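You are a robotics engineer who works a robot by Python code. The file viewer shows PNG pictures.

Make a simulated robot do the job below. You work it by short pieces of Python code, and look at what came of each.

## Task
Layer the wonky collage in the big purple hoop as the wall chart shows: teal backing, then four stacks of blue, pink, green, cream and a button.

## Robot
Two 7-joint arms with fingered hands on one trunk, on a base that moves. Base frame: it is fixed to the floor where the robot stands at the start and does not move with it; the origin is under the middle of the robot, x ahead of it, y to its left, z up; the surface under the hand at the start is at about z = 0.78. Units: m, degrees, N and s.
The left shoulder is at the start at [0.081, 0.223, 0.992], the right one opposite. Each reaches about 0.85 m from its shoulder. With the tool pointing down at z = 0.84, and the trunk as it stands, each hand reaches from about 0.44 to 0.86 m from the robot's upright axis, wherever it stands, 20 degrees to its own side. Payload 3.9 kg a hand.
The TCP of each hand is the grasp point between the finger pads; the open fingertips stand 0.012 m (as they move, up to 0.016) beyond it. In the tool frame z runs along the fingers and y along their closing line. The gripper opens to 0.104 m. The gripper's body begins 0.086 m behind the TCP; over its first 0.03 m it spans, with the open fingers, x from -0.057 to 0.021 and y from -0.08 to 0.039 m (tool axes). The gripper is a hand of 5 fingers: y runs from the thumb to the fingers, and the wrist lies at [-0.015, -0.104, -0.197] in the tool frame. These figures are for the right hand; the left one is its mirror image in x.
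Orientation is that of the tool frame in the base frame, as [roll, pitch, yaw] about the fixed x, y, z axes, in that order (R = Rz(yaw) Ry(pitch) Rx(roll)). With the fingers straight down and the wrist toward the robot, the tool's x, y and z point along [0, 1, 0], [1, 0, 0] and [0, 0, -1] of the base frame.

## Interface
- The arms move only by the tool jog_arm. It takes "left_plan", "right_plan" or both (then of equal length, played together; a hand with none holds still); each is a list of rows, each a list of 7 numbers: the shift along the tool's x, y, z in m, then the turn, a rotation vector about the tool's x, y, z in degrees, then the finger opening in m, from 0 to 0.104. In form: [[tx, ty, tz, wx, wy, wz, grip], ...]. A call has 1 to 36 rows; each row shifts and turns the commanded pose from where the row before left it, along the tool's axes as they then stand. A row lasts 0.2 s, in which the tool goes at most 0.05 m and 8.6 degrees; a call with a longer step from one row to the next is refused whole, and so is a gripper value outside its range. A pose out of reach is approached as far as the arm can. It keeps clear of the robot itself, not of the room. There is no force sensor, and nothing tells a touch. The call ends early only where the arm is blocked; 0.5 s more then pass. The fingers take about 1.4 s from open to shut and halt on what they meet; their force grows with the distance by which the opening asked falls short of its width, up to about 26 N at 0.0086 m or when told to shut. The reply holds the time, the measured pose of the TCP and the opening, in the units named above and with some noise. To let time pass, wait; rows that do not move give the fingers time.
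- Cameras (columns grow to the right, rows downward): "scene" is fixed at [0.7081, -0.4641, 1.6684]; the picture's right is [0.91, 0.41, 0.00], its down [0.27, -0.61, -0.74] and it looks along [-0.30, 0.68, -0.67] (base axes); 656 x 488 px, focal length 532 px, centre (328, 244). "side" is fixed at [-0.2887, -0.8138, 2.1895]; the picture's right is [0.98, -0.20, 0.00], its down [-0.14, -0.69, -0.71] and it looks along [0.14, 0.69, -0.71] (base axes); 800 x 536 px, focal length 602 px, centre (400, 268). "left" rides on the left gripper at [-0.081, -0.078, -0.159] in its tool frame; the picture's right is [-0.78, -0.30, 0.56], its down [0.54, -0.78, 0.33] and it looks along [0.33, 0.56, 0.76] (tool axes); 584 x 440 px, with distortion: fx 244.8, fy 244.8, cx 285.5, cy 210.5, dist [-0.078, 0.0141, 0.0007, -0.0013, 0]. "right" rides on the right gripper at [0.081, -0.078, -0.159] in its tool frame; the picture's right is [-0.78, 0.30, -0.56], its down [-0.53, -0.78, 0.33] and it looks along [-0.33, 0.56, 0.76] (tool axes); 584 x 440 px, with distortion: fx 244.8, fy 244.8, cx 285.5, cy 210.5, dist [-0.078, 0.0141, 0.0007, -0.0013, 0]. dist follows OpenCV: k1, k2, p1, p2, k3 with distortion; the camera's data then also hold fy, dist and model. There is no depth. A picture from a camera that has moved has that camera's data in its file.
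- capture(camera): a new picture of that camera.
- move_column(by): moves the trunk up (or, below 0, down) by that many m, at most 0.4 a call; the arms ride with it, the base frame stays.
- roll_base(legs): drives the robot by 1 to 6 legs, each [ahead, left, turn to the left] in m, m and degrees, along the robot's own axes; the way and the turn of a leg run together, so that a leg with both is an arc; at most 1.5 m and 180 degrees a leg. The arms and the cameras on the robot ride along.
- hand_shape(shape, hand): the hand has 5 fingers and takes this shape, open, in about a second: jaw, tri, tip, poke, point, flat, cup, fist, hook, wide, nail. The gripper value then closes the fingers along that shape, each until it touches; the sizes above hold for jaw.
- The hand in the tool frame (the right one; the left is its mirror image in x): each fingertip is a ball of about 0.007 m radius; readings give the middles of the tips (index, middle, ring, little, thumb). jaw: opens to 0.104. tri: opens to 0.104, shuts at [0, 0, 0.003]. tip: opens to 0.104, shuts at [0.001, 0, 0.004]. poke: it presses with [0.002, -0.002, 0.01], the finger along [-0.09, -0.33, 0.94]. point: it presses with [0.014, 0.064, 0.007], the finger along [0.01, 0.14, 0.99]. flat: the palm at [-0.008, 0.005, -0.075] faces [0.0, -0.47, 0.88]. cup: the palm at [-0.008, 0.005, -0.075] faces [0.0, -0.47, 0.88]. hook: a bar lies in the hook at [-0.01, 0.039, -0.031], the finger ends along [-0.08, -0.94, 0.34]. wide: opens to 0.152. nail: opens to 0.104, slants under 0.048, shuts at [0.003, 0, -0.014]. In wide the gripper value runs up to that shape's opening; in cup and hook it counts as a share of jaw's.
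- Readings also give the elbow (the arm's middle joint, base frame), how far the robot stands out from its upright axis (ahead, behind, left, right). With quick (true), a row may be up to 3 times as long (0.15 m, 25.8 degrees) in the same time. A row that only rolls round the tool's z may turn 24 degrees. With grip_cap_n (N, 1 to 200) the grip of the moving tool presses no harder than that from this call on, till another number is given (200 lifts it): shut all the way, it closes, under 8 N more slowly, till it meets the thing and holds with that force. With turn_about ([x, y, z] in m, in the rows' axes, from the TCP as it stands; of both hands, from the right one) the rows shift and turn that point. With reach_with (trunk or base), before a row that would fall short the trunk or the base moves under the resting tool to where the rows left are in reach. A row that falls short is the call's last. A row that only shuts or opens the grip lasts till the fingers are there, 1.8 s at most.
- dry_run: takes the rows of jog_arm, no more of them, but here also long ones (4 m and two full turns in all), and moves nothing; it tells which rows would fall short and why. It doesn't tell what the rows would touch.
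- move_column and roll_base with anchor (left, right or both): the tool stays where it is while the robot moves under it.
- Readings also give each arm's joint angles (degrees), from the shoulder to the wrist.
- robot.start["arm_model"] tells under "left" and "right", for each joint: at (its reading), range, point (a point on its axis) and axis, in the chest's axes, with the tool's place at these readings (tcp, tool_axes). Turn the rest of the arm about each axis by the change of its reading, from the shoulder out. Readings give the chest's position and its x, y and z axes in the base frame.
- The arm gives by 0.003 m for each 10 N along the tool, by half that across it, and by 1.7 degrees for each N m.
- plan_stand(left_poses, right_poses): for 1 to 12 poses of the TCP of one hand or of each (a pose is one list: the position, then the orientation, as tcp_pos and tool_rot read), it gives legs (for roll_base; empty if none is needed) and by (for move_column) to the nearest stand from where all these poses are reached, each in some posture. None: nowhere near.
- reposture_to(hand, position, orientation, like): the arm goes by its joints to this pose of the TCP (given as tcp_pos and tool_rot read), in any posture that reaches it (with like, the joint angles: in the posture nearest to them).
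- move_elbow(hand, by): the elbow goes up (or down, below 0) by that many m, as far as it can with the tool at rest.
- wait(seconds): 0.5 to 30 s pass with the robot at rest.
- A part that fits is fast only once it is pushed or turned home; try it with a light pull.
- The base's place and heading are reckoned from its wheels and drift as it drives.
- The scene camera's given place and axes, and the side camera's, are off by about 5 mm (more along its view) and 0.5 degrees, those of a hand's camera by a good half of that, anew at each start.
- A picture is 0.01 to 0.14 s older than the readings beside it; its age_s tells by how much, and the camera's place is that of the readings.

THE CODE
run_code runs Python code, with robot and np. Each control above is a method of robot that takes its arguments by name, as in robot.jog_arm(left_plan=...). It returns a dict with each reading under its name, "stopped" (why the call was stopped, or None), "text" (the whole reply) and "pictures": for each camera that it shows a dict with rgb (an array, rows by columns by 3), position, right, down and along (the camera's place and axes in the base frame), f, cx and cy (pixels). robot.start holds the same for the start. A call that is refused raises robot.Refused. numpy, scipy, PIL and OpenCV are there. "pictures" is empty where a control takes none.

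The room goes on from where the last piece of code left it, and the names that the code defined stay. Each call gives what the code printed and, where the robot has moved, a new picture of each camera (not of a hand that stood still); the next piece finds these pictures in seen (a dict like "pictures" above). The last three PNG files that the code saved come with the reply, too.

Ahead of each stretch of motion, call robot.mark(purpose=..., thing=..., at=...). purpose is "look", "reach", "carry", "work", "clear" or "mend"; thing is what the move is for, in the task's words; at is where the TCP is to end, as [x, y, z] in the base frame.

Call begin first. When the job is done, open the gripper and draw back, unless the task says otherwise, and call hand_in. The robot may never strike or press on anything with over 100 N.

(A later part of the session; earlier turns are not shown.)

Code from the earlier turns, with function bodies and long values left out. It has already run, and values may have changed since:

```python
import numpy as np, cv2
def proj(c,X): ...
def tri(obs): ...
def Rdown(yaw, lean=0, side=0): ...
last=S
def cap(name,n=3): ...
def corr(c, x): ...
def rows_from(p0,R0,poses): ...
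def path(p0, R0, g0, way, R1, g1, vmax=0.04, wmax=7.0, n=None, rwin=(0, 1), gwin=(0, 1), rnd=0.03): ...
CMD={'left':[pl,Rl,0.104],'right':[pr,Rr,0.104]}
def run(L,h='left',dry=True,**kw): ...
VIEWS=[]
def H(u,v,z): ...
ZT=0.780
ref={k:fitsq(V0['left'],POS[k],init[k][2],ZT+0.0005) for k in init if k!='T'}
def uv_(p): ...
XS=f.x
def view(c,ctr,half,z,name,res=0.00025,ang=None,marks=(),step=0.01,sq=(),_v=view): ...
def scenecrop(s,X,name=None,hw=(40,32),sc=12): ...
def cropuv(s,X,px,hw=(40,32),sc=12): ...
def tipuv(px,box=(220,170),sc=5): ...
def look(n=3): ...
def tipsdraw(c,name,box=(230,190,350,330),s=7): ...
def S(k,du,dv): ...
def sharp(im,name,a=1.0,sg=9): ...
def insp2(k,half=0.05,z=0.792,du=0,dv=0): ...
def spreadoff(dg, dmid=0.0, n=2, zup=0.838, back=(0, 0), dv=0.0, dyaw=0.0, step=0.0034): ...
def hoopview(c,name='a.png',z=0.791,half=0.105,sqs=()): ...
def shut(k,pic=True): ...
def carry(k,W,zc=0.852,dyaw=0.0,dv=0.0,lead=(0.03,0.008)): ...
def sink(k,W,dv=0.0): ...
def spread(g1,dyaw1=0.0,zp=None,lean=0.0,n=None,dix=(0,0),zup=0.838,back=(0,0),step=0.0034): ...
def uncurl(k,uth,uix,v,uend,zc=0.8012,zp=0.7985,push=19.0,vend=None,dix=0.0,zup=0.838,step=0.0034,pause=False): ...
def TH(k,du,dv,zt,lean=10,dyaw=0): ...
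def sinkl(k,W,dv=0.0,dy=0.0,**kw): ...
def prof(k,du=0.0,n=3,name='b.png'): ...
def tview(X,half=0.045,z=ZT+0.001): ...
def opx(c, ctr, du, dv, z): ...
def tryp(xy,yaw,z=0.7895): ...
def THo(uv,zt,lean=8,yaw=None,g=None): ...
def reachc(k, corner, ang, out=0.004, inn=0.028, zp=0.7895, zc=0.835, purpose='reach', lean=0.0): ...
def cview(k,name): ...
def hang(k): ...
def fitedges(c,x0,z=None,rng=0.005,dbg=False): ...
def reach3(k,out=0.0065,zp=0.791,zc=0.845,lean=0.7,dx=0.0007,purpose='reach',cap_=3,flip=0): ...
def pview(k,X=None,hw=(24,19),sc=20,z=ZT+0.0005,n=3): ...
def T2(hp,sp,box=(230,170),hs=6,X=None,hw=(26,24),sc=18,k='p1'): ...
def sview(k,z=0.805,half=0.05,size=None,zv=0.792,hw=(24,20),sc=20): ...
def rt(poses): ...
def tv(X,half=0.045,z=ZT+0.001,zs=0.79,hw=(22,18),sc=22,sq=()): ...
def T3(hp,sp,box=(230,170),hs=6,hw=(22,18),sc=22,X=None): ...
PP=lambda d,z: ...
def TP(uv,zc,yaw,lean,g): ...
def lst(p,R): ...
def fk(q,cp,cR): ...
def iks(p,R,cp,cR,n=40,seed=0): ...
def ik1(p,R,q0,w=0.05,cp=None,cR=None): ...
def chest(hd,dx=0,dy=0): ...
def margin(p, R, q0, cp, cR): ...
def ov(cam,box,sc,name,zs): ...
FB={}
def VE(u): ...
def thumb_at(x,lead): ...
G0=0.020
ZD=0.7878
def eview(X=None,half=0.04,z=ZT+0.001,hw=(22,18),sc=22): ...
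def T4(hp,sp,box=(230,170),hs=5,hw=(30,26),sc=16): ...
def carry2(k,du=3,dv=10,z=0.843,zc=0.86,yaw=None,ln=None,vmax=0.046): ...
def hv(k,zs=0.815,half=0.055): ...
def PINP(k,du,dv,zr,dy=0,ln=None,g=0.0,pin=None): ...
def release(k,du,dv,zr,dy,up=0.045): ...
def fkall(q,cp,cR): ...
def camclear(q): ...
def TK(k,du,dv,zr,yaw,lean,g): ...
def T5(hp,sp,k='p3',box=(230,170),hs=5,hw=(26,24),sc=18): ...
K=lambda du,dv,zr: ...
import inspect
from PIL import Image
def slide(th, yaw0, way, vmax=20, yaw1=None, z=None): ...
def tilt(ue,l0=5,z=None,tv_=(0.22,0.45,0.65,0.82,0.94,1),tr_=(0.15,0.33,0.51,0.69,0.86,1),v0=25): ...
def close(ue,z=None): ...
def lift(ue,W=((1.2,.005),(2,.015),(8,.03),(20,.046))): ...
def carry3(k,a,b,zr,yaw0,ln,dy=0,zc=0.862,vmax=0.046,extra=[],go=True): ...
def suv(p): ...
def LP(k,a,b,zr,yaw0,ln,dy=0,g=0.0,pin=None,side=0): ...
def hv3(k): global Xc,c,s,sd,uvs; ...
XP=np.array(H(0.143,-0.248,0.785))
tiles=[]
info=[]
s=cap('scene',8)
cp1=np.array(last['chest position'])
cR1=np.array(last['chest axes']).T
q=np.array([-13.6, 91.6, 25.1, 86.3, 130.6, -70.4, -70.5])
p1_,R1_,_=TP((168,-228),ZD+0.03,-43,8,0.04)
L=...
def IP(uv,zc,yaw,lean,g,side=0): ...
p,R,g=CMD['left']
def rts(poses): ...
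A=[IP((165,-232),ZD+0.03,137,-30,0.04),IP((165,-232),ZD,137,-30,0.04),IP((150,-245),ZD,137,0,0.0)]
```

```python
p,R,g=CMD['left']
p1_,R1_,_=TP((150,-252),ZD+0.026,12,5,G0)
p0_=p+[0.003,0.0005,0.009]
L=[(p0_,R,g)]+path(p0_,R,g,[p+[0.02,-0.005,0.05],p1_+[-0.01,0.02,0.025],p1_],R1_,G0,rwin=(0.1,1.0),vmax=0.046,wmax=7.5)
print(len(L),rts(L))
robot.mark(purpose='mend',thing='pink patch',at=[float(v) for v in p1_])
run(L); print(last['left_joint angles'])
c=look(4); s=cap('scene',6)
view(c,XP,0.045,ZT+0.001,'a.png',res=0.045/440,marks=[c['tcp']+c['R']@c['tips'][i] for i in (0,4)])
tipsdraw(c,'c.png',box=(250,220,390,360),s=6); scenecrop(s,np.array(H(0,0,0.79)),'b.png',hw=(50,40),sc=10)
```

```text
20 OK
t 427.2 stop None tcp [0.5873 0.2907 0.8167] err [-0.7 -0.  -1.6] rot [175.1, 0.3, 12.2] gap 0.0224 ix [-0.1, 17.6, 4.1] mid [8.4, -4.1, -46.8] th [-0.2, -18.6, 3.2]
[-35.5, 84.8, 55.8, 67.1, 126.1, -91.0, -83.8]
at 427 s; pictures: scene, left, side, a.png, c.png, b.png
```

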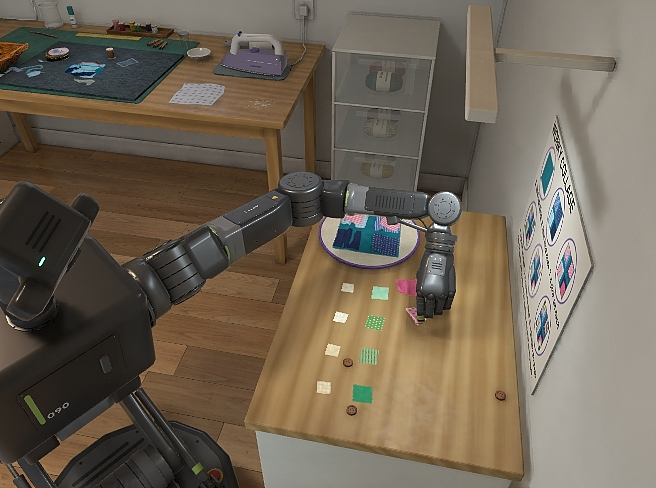

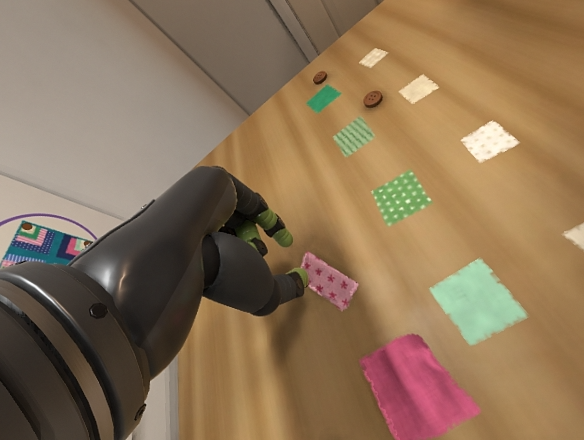

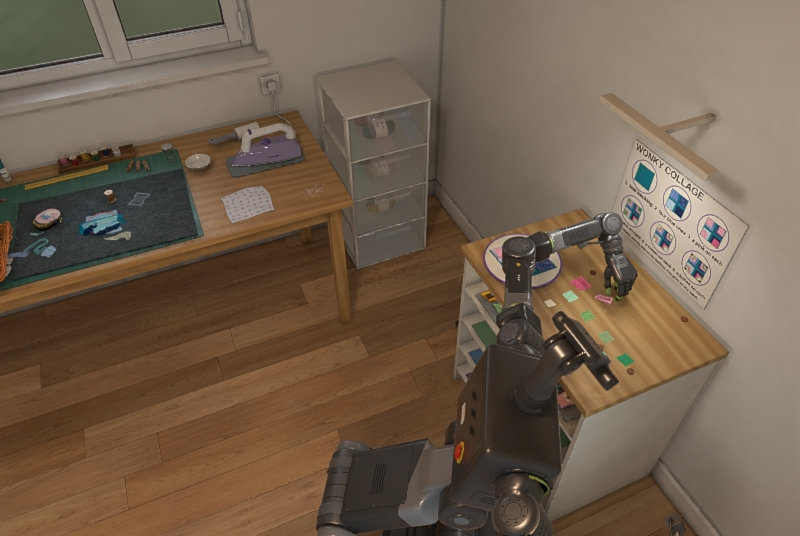

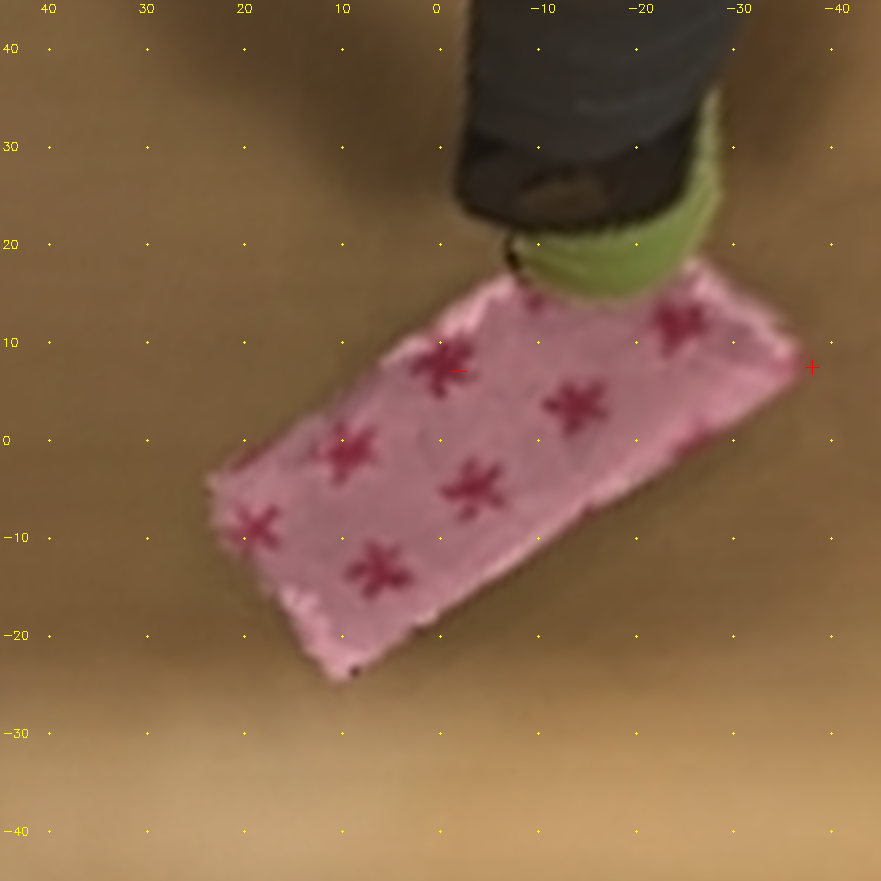

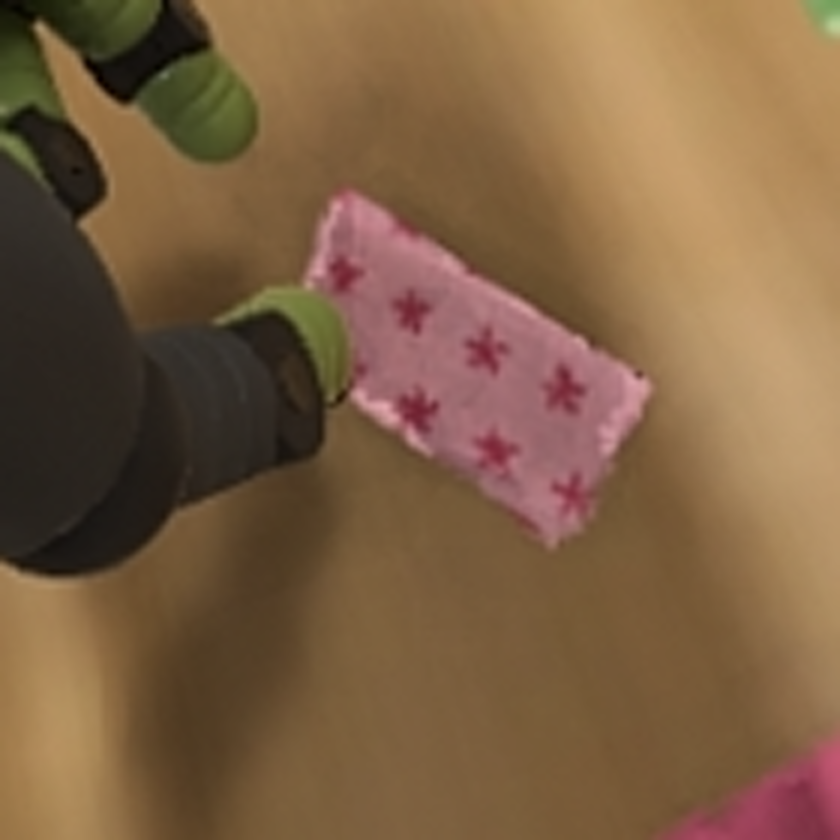

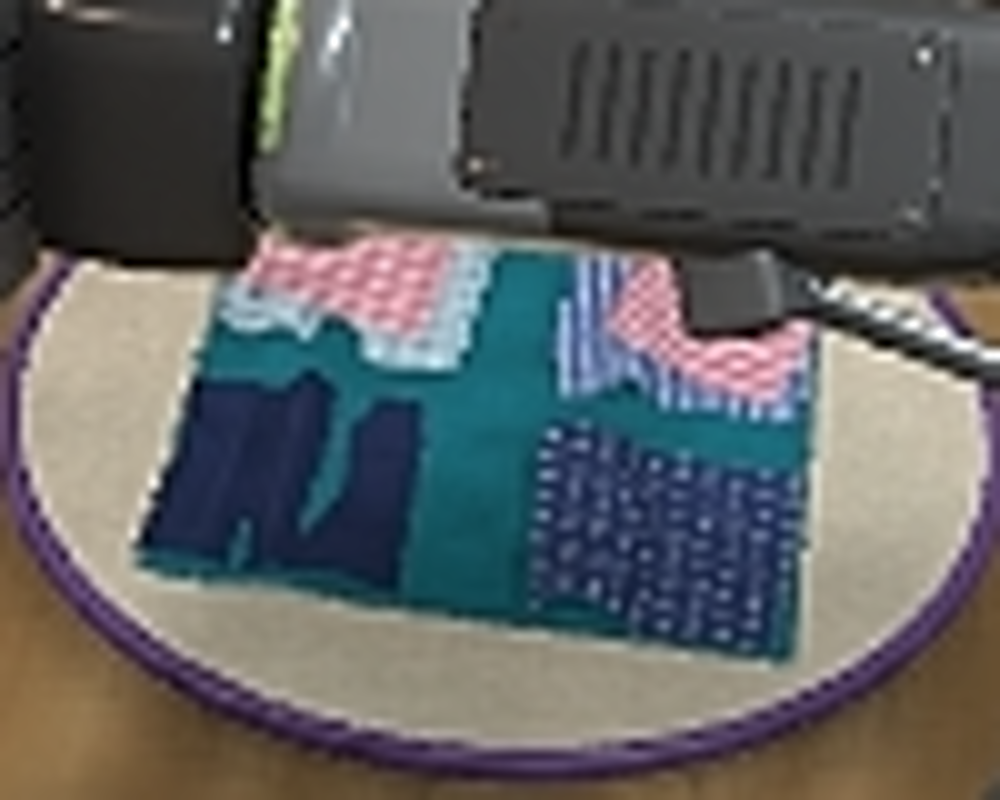

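```python
pr=[((565,391),(343,349)),((486,350),(430,435)),((412,311),(515,530)),((343,272),(610,635)),((572,495),(418,291)),((494,452),(502,378)),((418,411),(602,460)),((355,372),(692,546)),((653,385),(215,312)),((552,548),(455,245))]
for hp,sp in pr:
    P,e=tri([(c,tipuv(hp,(250,220),6)),(corr(s,XS),cropuv(s,XP,sp,(18,16),28))]); print(uv_(P),round((P[2]-ZT)*1000,1),e)
# reference: flat things nearby
scenecrop(s,XP,'b.png',hw=(18,16),sc=28)
for k in ('g1','g2'):
    try:
        xx=fitedges(c,np.array(ref[k]) if len(np.array(ref[k]))==4 else FB[k],dbg=True); print(k,uv_(xx[:2]),xx[2:])
    except Exception as e: print(k,e, ref.get(k))
```

```text
[ 128.2 -239.7] 6.4 [array([-0.4,  0.3]), array([-0.2,  0. ])]
[ 135.6 -248.8] 8.3 [array([-0.4,  0.3]), array([-0.2,  0. ])]
[ 143.1 -258.1] 9.6 [array([-0.2,  0.2]), array([-0.1,  0. ])]
[ 150.9 -267.9] 10.5 [array([-0.4,  0.3]), array([-0.2,  0. ])]
[ 133.6 -228.7] 2.4 [array([-0.2,  0.1]), array([-0.1,  0. ])]
[ 141.  -237.6] 3.8 [array([-0.1,  0.1]), array([-0.,  0.])]
[ 149.  -246.4] 5.9 [array([-0.5,  0.4]), array([-0.2,  0.1])]
[ 156.1 -255. ] 7.2 [array([-0.9,  0.6]), array([-0.4,  0.1])]
[ 117.9 -236.1] 4.2 [array([-0.5,  0.4]), array([-0.2,  0. ])]
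[ 137.1 -223.7] 3.6 [array([ 1. , -0.8]), array([ 0.4, -0.1])]
edges [9 9 9 9] rms 0.43 d [-1.   0.2  0.3  0.1]
g1 [  55.6 -196.5] [17.44015147  0.03718496]
edges [9 9 9 9] rms 0.32 d [-0.5  0.4  0.  -0.1]
g2 [  57.3 -285.1] [7.26220616 0.03708031]
at 427 s; pictures: b.png
```

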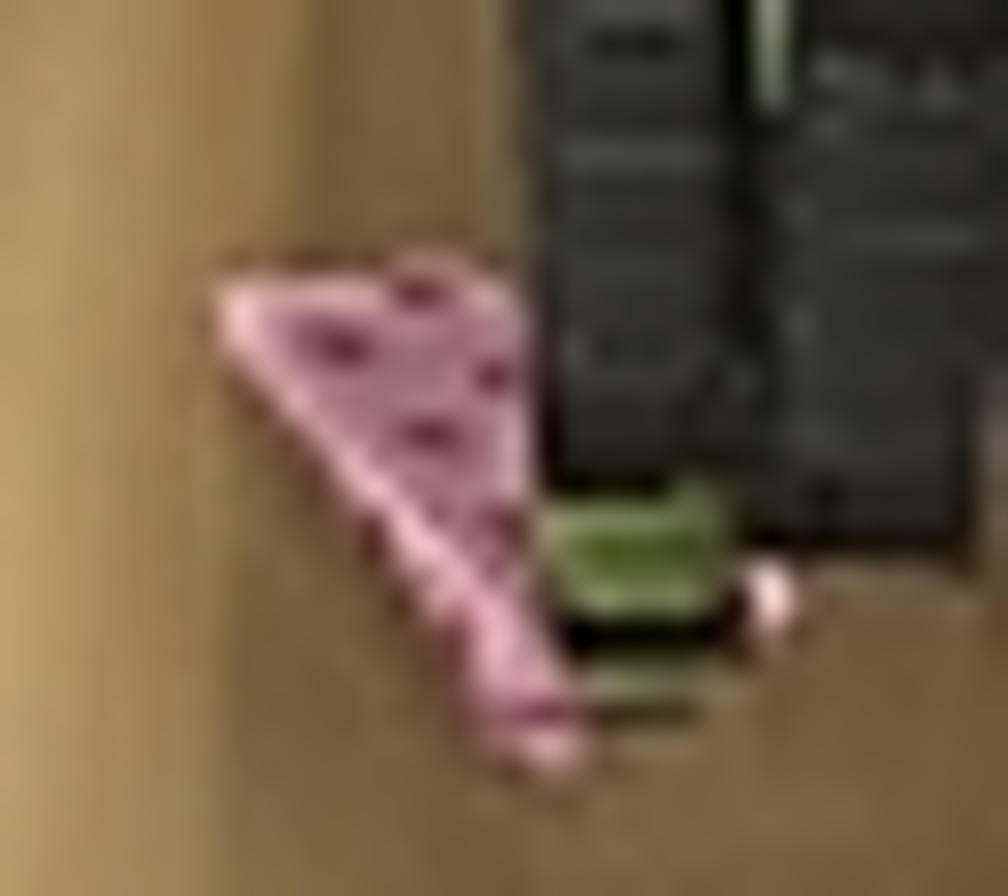

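```python
th=np.array([145.2,-247.6]); ue=150
def slide2(th,yaw0,way,yaw1,g=G0,ln=5,vmax=20,z=None,win=0.85):
    z=ZD if z is None else z
    I=np.eye(3); P=path(np.r_[np.array(th)/1000,0],I,0,[np.r_[np.array(w)/1000,0] for w in way],I,0,vmax=vmax/1000)
    n=len(P); return [TP(q[0][:2]*1000,z,yaw0+(yaw1-yaw0)*min(1,(i+1)/(win*n)),ln,g) for i,q in enumerate(P)]
L=[TP(th+[2,-2],ZD+0.017,12,5,0.03),TP(th,ZD+0.009,12,5,0.04),TP(th,ZD+0.004,12,5,0.04),TP(th,ZD,12,5,0.04)]
print(rts(L+slide2(th,12,[(ue,VE(ue)+3)],68,g=0.04)))
robot.mark(purpose='mend',thing='pink patch',at=[float(v) for v in TP((ue,VE(ue)+40),ZD,68,5,0.04)[0]])
run(L); c,s=eview(); tipsdraw(c,'c.png',box=(250,220,390,360),s=6)
```

```text
OK
t 428.2 stop None tcp [0.5834 0.2853 0.7957] err [-1.1  1.   2.5] rot [175.1, 0.2, 12.1] gap 0.0399 ix [-0.7, 26.7, 3.8] mid [8.4, -4.1, -46.8] th [0.1, -28.0, 3.2]
thumb [ 144.4 -247. ] in from edge 315.6 z 10.2 | index [ 144.1 -301.6] 14.3
at 428 s; pictures: scene, left, side, a.png, b.png, c.png
```

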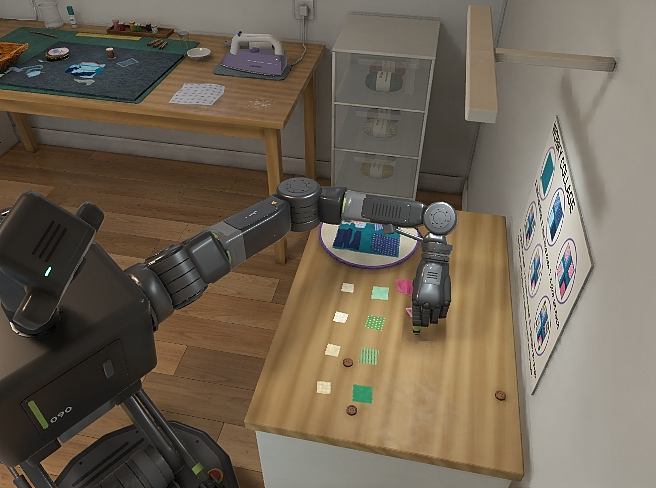

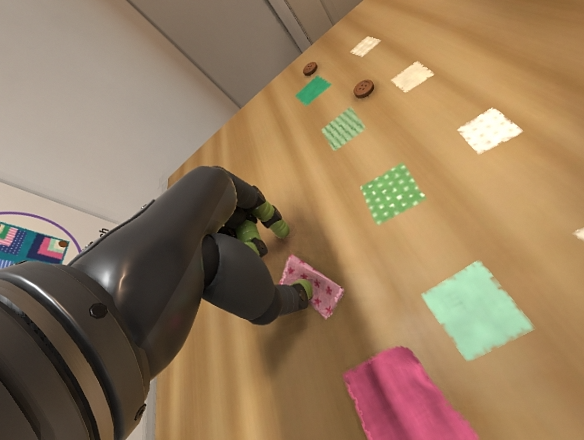

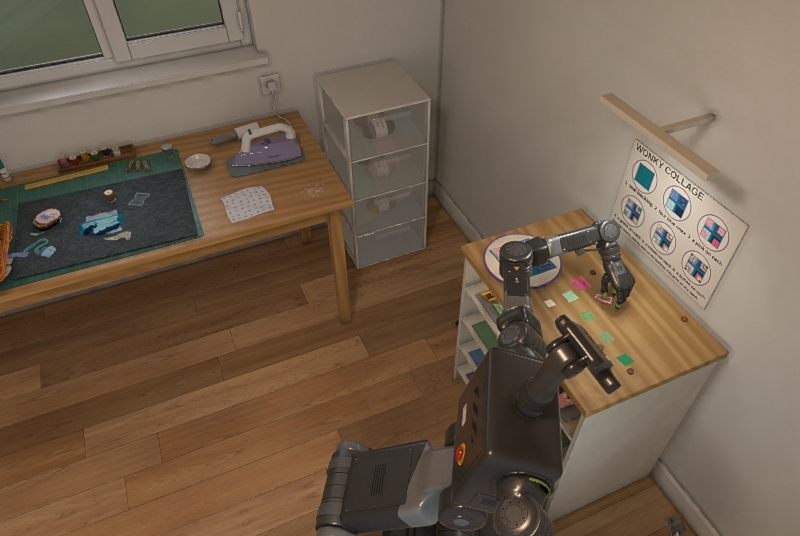

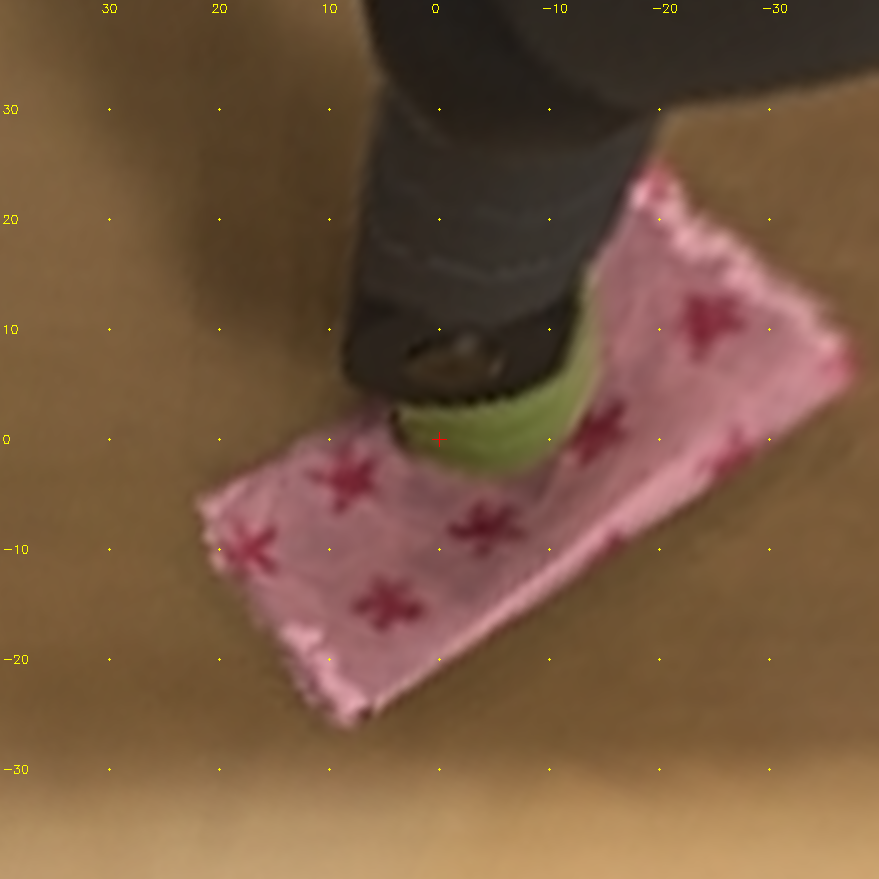

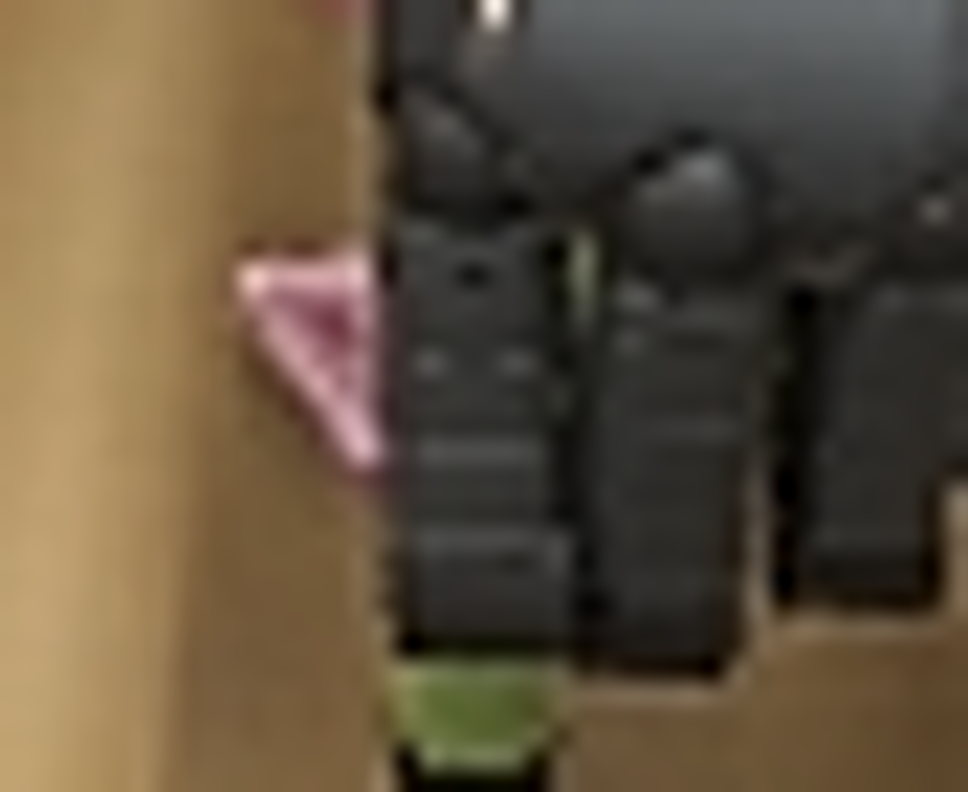

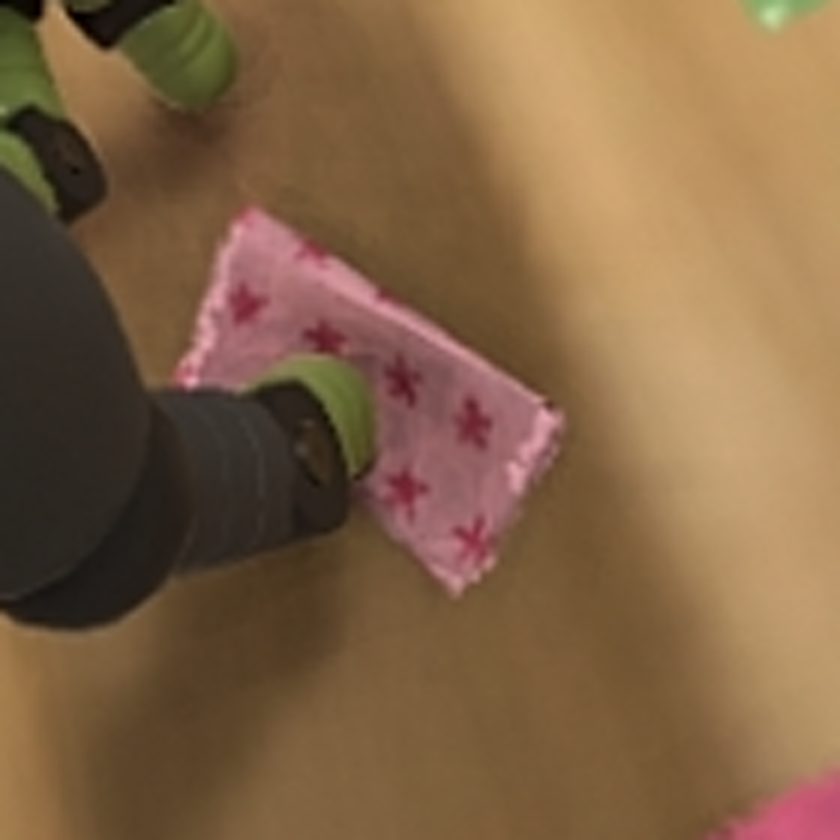

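```python
run(slide2(th,12,[(ue,VE(ue)+36)],68,g=0.04)); c,s=eview(); tipsdraw(c,'c.png',box=(250,220,390,360),s=6); print(last['left_joint angles'])
```

```text
t 432.4 stop None tcp [0.6644 0.0281 0.7949] err [-1.2 -0.6  1.7] rot [175.2, 0.1, 68.0] gap 0.04 ix [-0.7, 26.7, 3.8] mid [8.4, -4.1, -46.8] th [0.1, -28.0, 3.2]
thumb [ 148.7 -525.7] in from edge 36.8 z 9.9 | index [ 193.7 -556.6] 13.9
[-41.3, 102.0, 50.6, 113.4, 67.0, -47.3, 42.2]
at 432 s; pictures: scene, left, side, a.png, b.png, c.png
```

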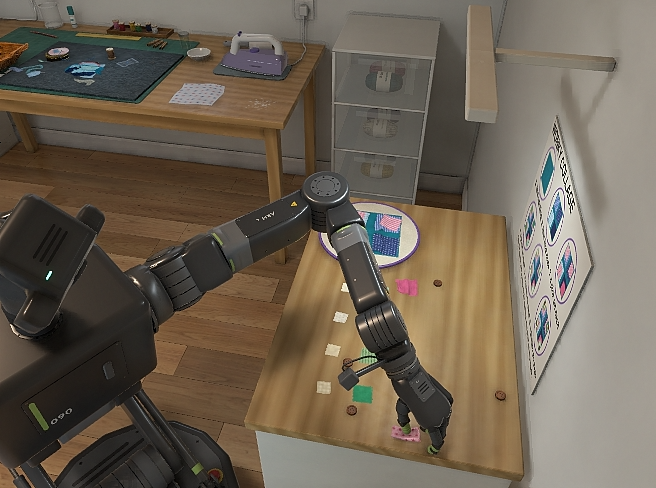

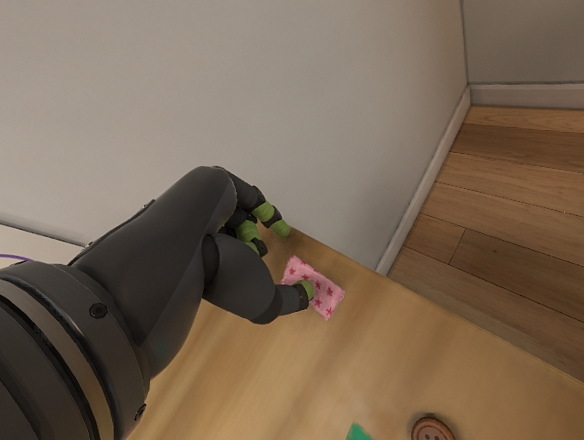

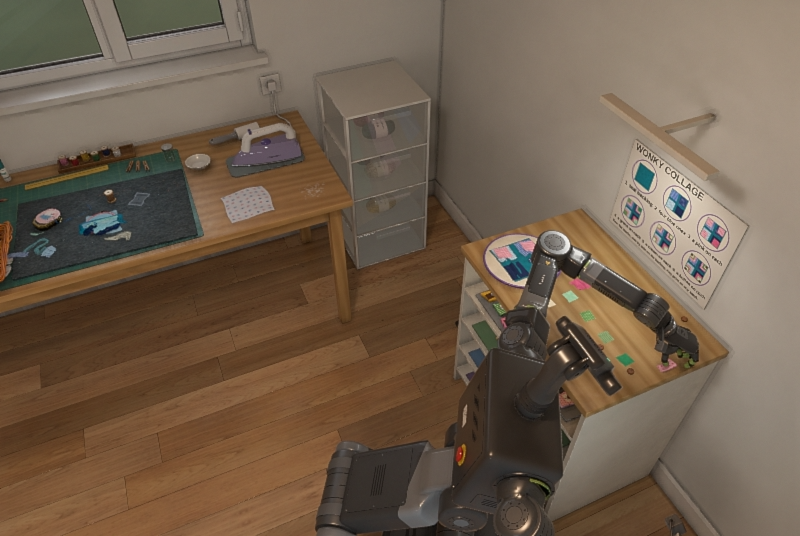

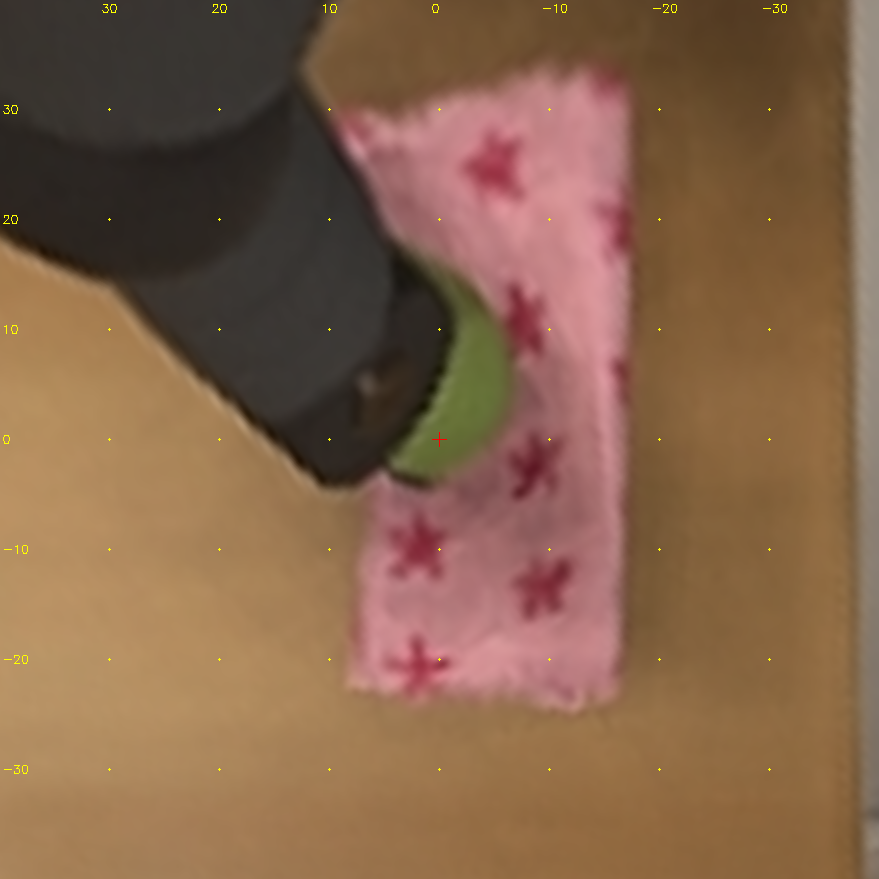

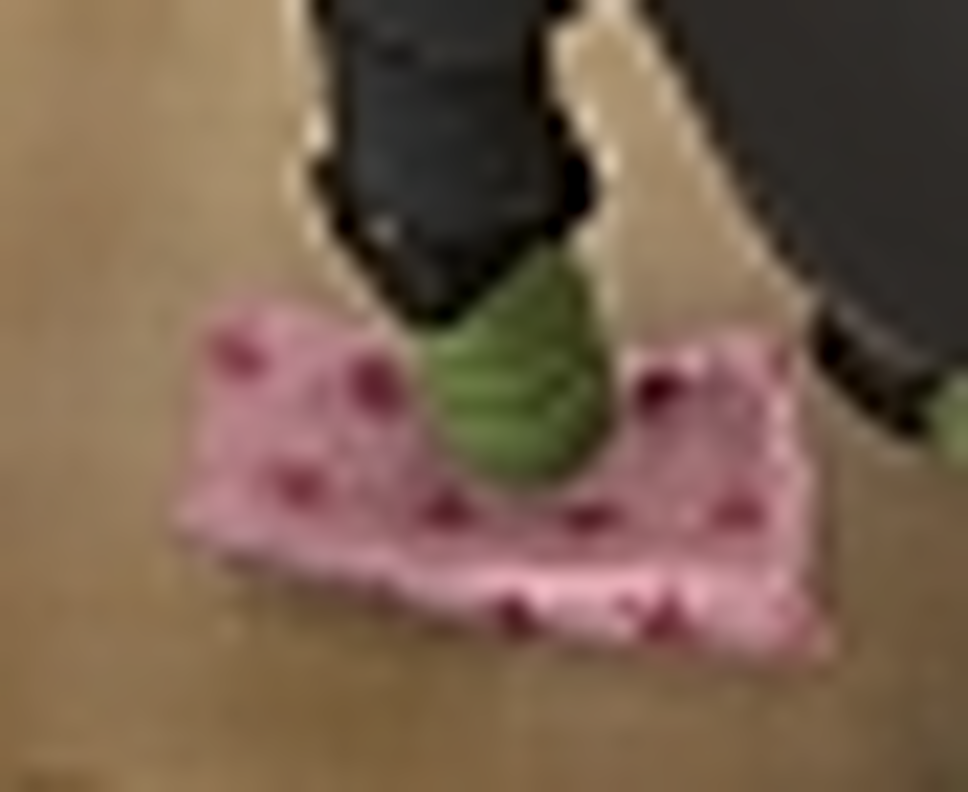

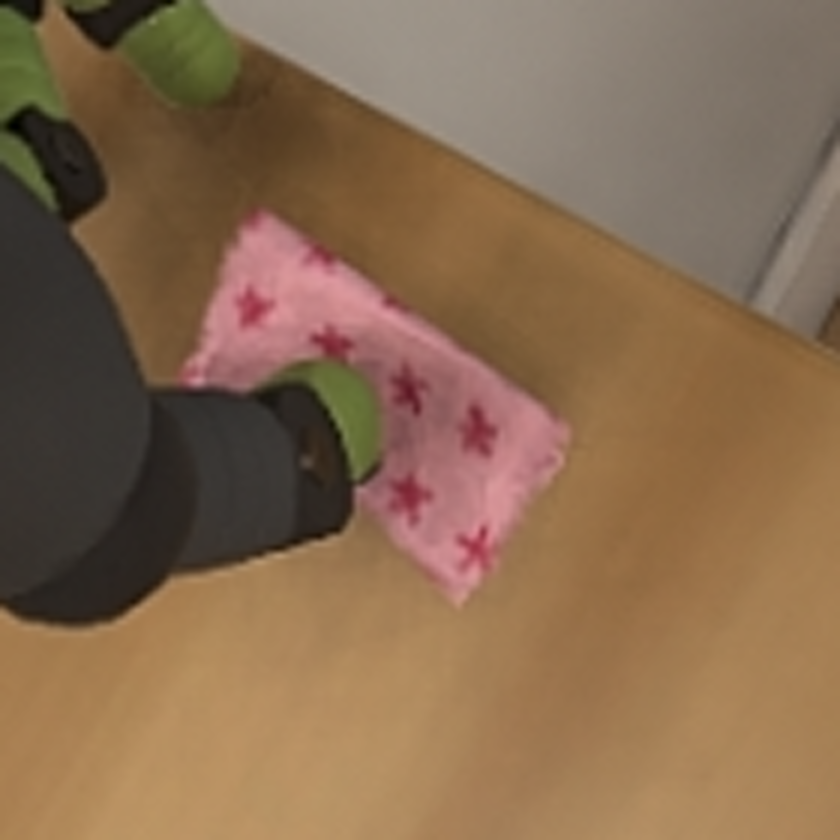

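```python
T0_=np.array([ue,VE(ue)+36.0]); XQ=np.array(H(T0_[0]/1000,(T0_[1]-5)/1000,0.785))
def Q(du,dv,zr,yaw=68,ln=5,g=0.04): return TP(T0_+[du,dv],ZT+0.007+zr/1000,yaw,ln,g)   # zr: thumb underside over the table
run([Q(0,0,7),Q(6,-4,15),Q(15,-10,17)])
def qv():
    global c,s
    c=look(4); s=cap('scene',6); tp=[c['tcp']+c['R']@c['tips'][i] for i in (0,4)]
    view(c,np.array(H(T0_[0]/1000,T0_[1]/1000,0.785)),0.045,ZT+0.001,'a.png',res=0.045/440,marks=tp)
    scenecrop(s,XQ,'b.png',hw=(22,18),sc=22); tipsdraw(c,'c.png',box=(250,220,390,360),s=6)
    print('thumb',uv_(tp[1])-T0_,round((tp[1][2]-ZT-0.007)*1000,1),'index',uv_(tp[0])-T0_,round((tp[0][2]-ZT-0.007)*1000,1))
def T6(hp,sp):
    P,e=tri([(c,tipuv(hp,(250,220),6)),(corr(s,XS),cropuv(s,XQ,sp,(22,18),22))]); return (uv_(P)-T0_).round(1).tolist(),round((P[2]-ZT)*1000,1),np.abs(e[0]).max()
qv()
```

```text
t 433.5 stop None tcp [0.6825 0.0228 0.8072] err [ 0.2  0.8 -2.2] rot [175.2, 0.2, 68.0] gap 0.04 ix [-0.7, 26.7, 3.8] mid [8.4, -4.1, -46.8] th [0.1, -28.0, 3.2]
thumb [14.2 -8.8] 14.9 index [ 59.2 -39.8] 18.9
at 434 s; pictures: scene, left, side, a.png, b.png, c.png
```

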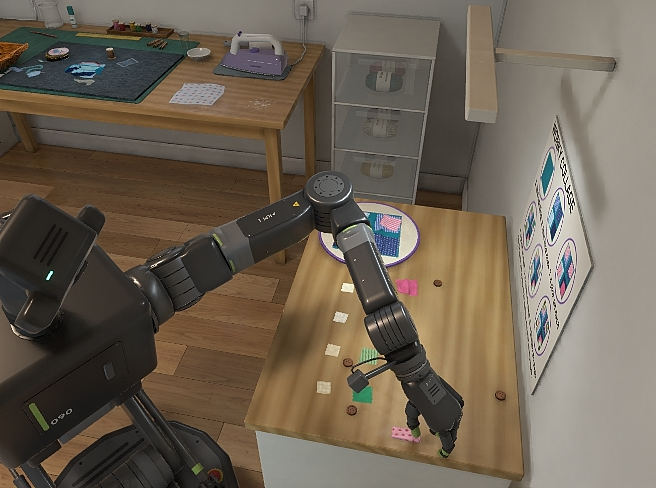

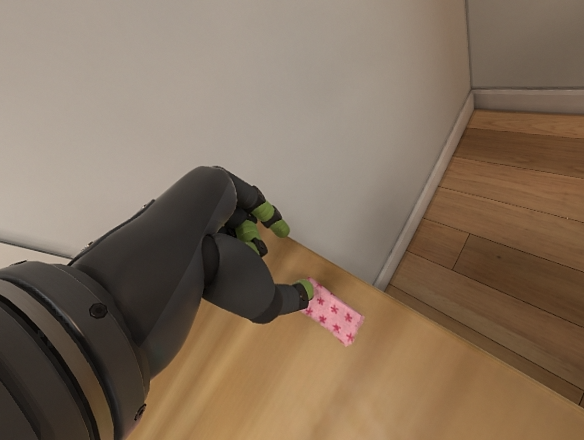

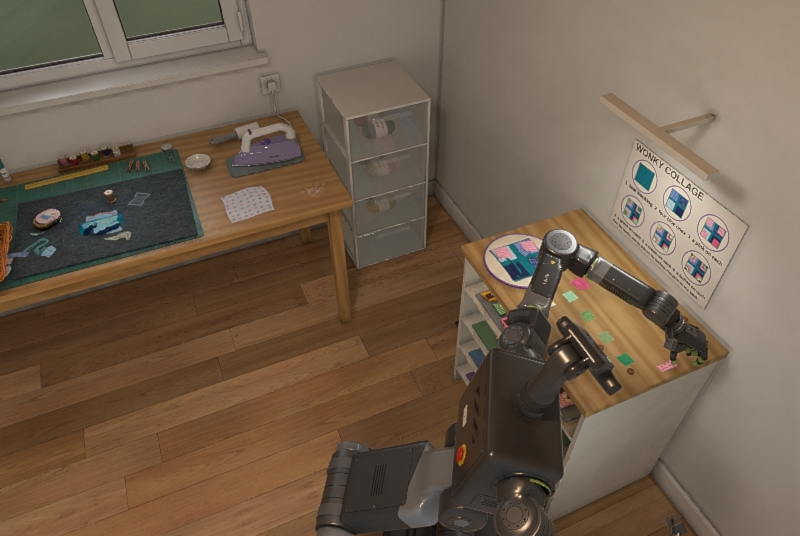

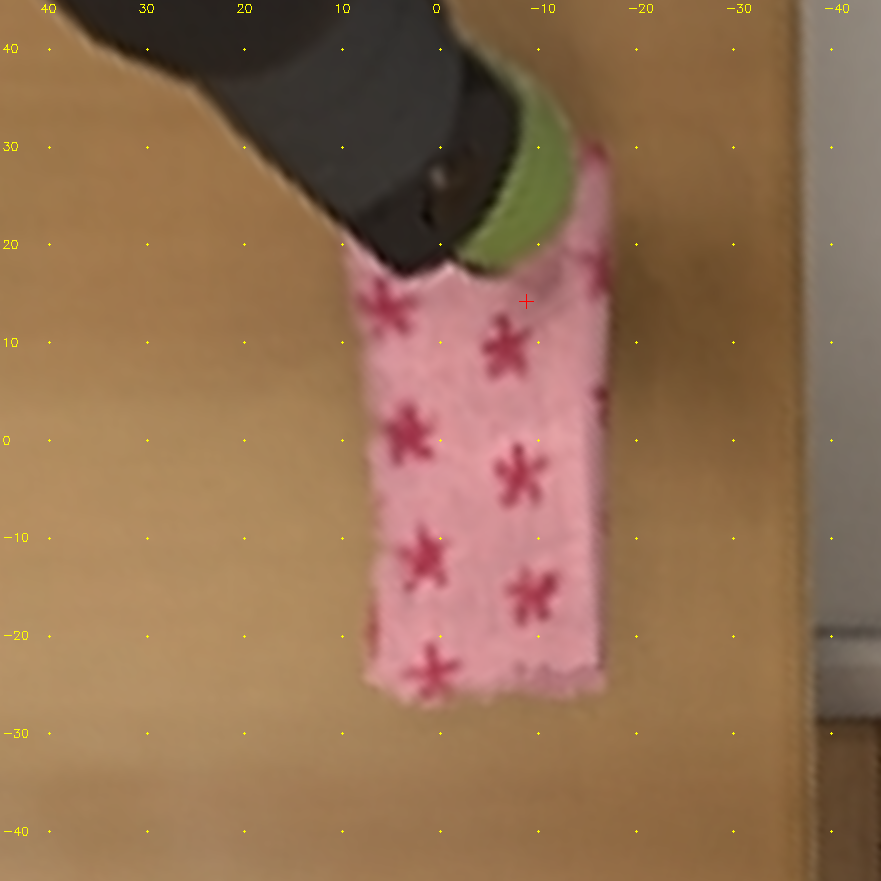

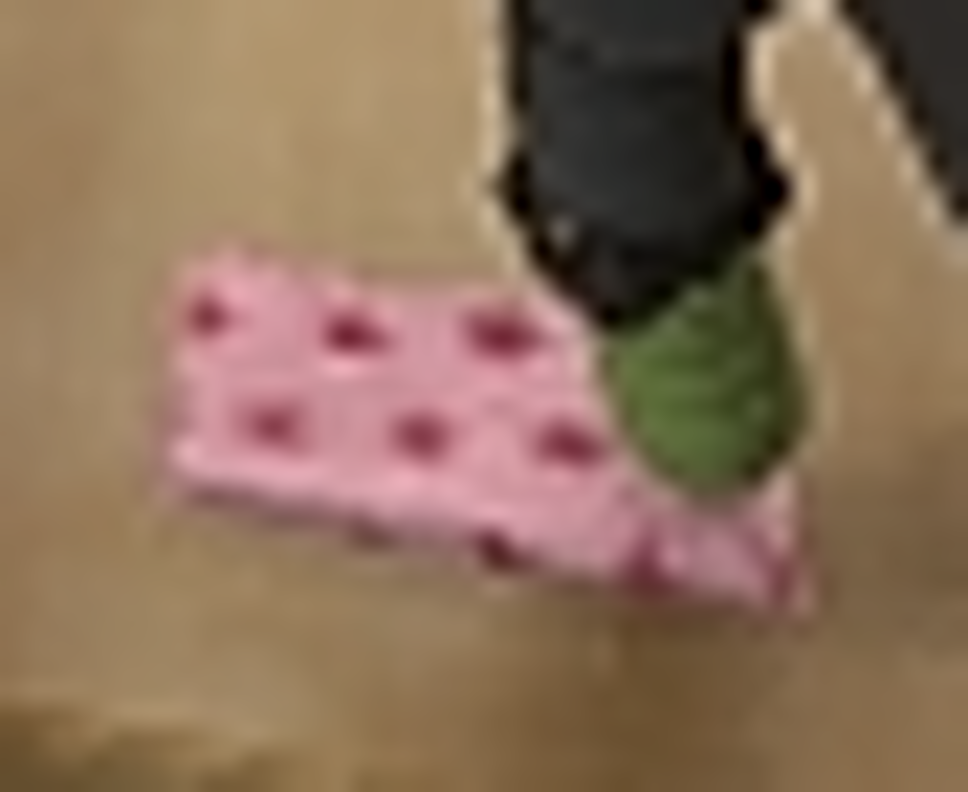

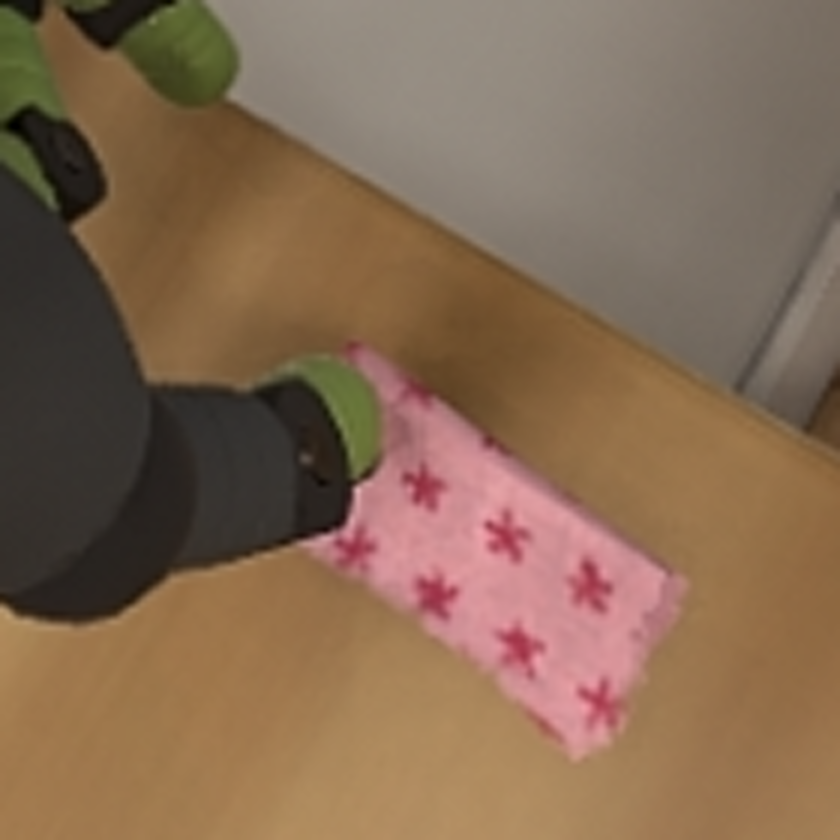

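```python
for hp,sp in [((598,706),(205,315)),((520,648),(352,331)),((436,597),(500,333)),((592,585),(272,425)),((506,535),(422,437)),((424,486),(566,444)),((492,442),(497,550)),((414,390),(648,565)),((355,348),(780,575)),((672,575),(180,465)),((578,758),(195,250))]: print(T6(hp,sp))
Image.fromarray(sharp(cv2.resize(c['rgb'][265:355,295:375],None,fx=11,fy=11,interpolation=cv2.INTER_LANCZOS4))).save('c.png') if 0 else Image.fromarray(cv2.resize(look(8)['rgb'][295:355,325:375],None,fx=16,fy=16,interpolation=cv2.INTER_LANCZOS4)).save('c.png')
```

```text
([-23.4, 1.3], np.float64(0.2), np.float64(0.1))
([-11.6, 2.1], np.float64(0.2), np.float64(0.6))
([0.3, 3.5], np.float64(1.8), np.float64(0.6))
([-17.2, -10.2], np.float64(5.0), np.float64(0.6))
([-5.1, -8.7], np.float64(5.2), np.float64(0.5))
([6.4, -7.8], np.float64(7.2), np.float64(0.3))
([2.0, -17.2], np.float64(5.7), np.float64(0.1))
([13.9, -17.1], np.float64(7.9), np.float64(0.1))
([24.1, -16.9], np.float64(9.5), np.float64(0.6))
([-24.5, -16.5], np.float64(6.5), np.float64(1.4))
([-24.7, 7.2], np.float64(0.2), np.float64(0.4))
at 434 s; pictures: c.png
```

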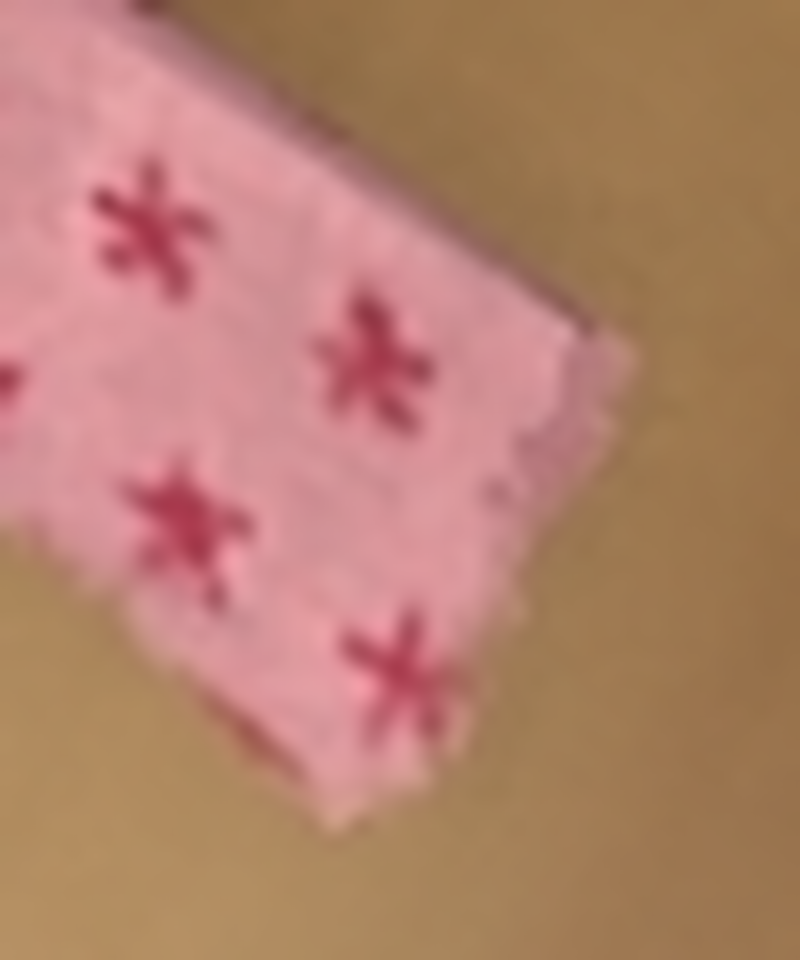

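```python
def QI(du,dv,zr,yaw=12.6,ln=1.3,g=0.028): return IP(T0_+[du,dv],ZT+0.007+zr/1000,yaw,ln,g)
p,R,g=CMD['left']; e=QI(12,-20.5,13)
L=path(p,R,g,[e[0]+[0,0,0.004],e[0]],e[1],0.028,rwin=(0,0.95),wmax=7.5)+[QI(12,-20.5,8),QI(12,-20.5,4.5),QI(12,-20.5,3)]
robot.mark(purpose='mend',thing='pink patch',at=[float(v) for v in L[-1][0]])
run(L); qv()
```

```text
t 436.7 stop None tcp [0.652  0.0416 0.7937] err [ 0. -1. -0.] rot [179.0, -0.2, 12.8] gap 0.0265 ix [-0.8, 20.6, 5.0] mid [8.4, -4.1, -46.8] th [-0.3, -21.5, 3.5]
thumb [11.7 23.3] 2.1 index [ 12.  -18.8] 1.3
at 437 s; pictures: scene, left, side, a.png, b.png, c.png
```

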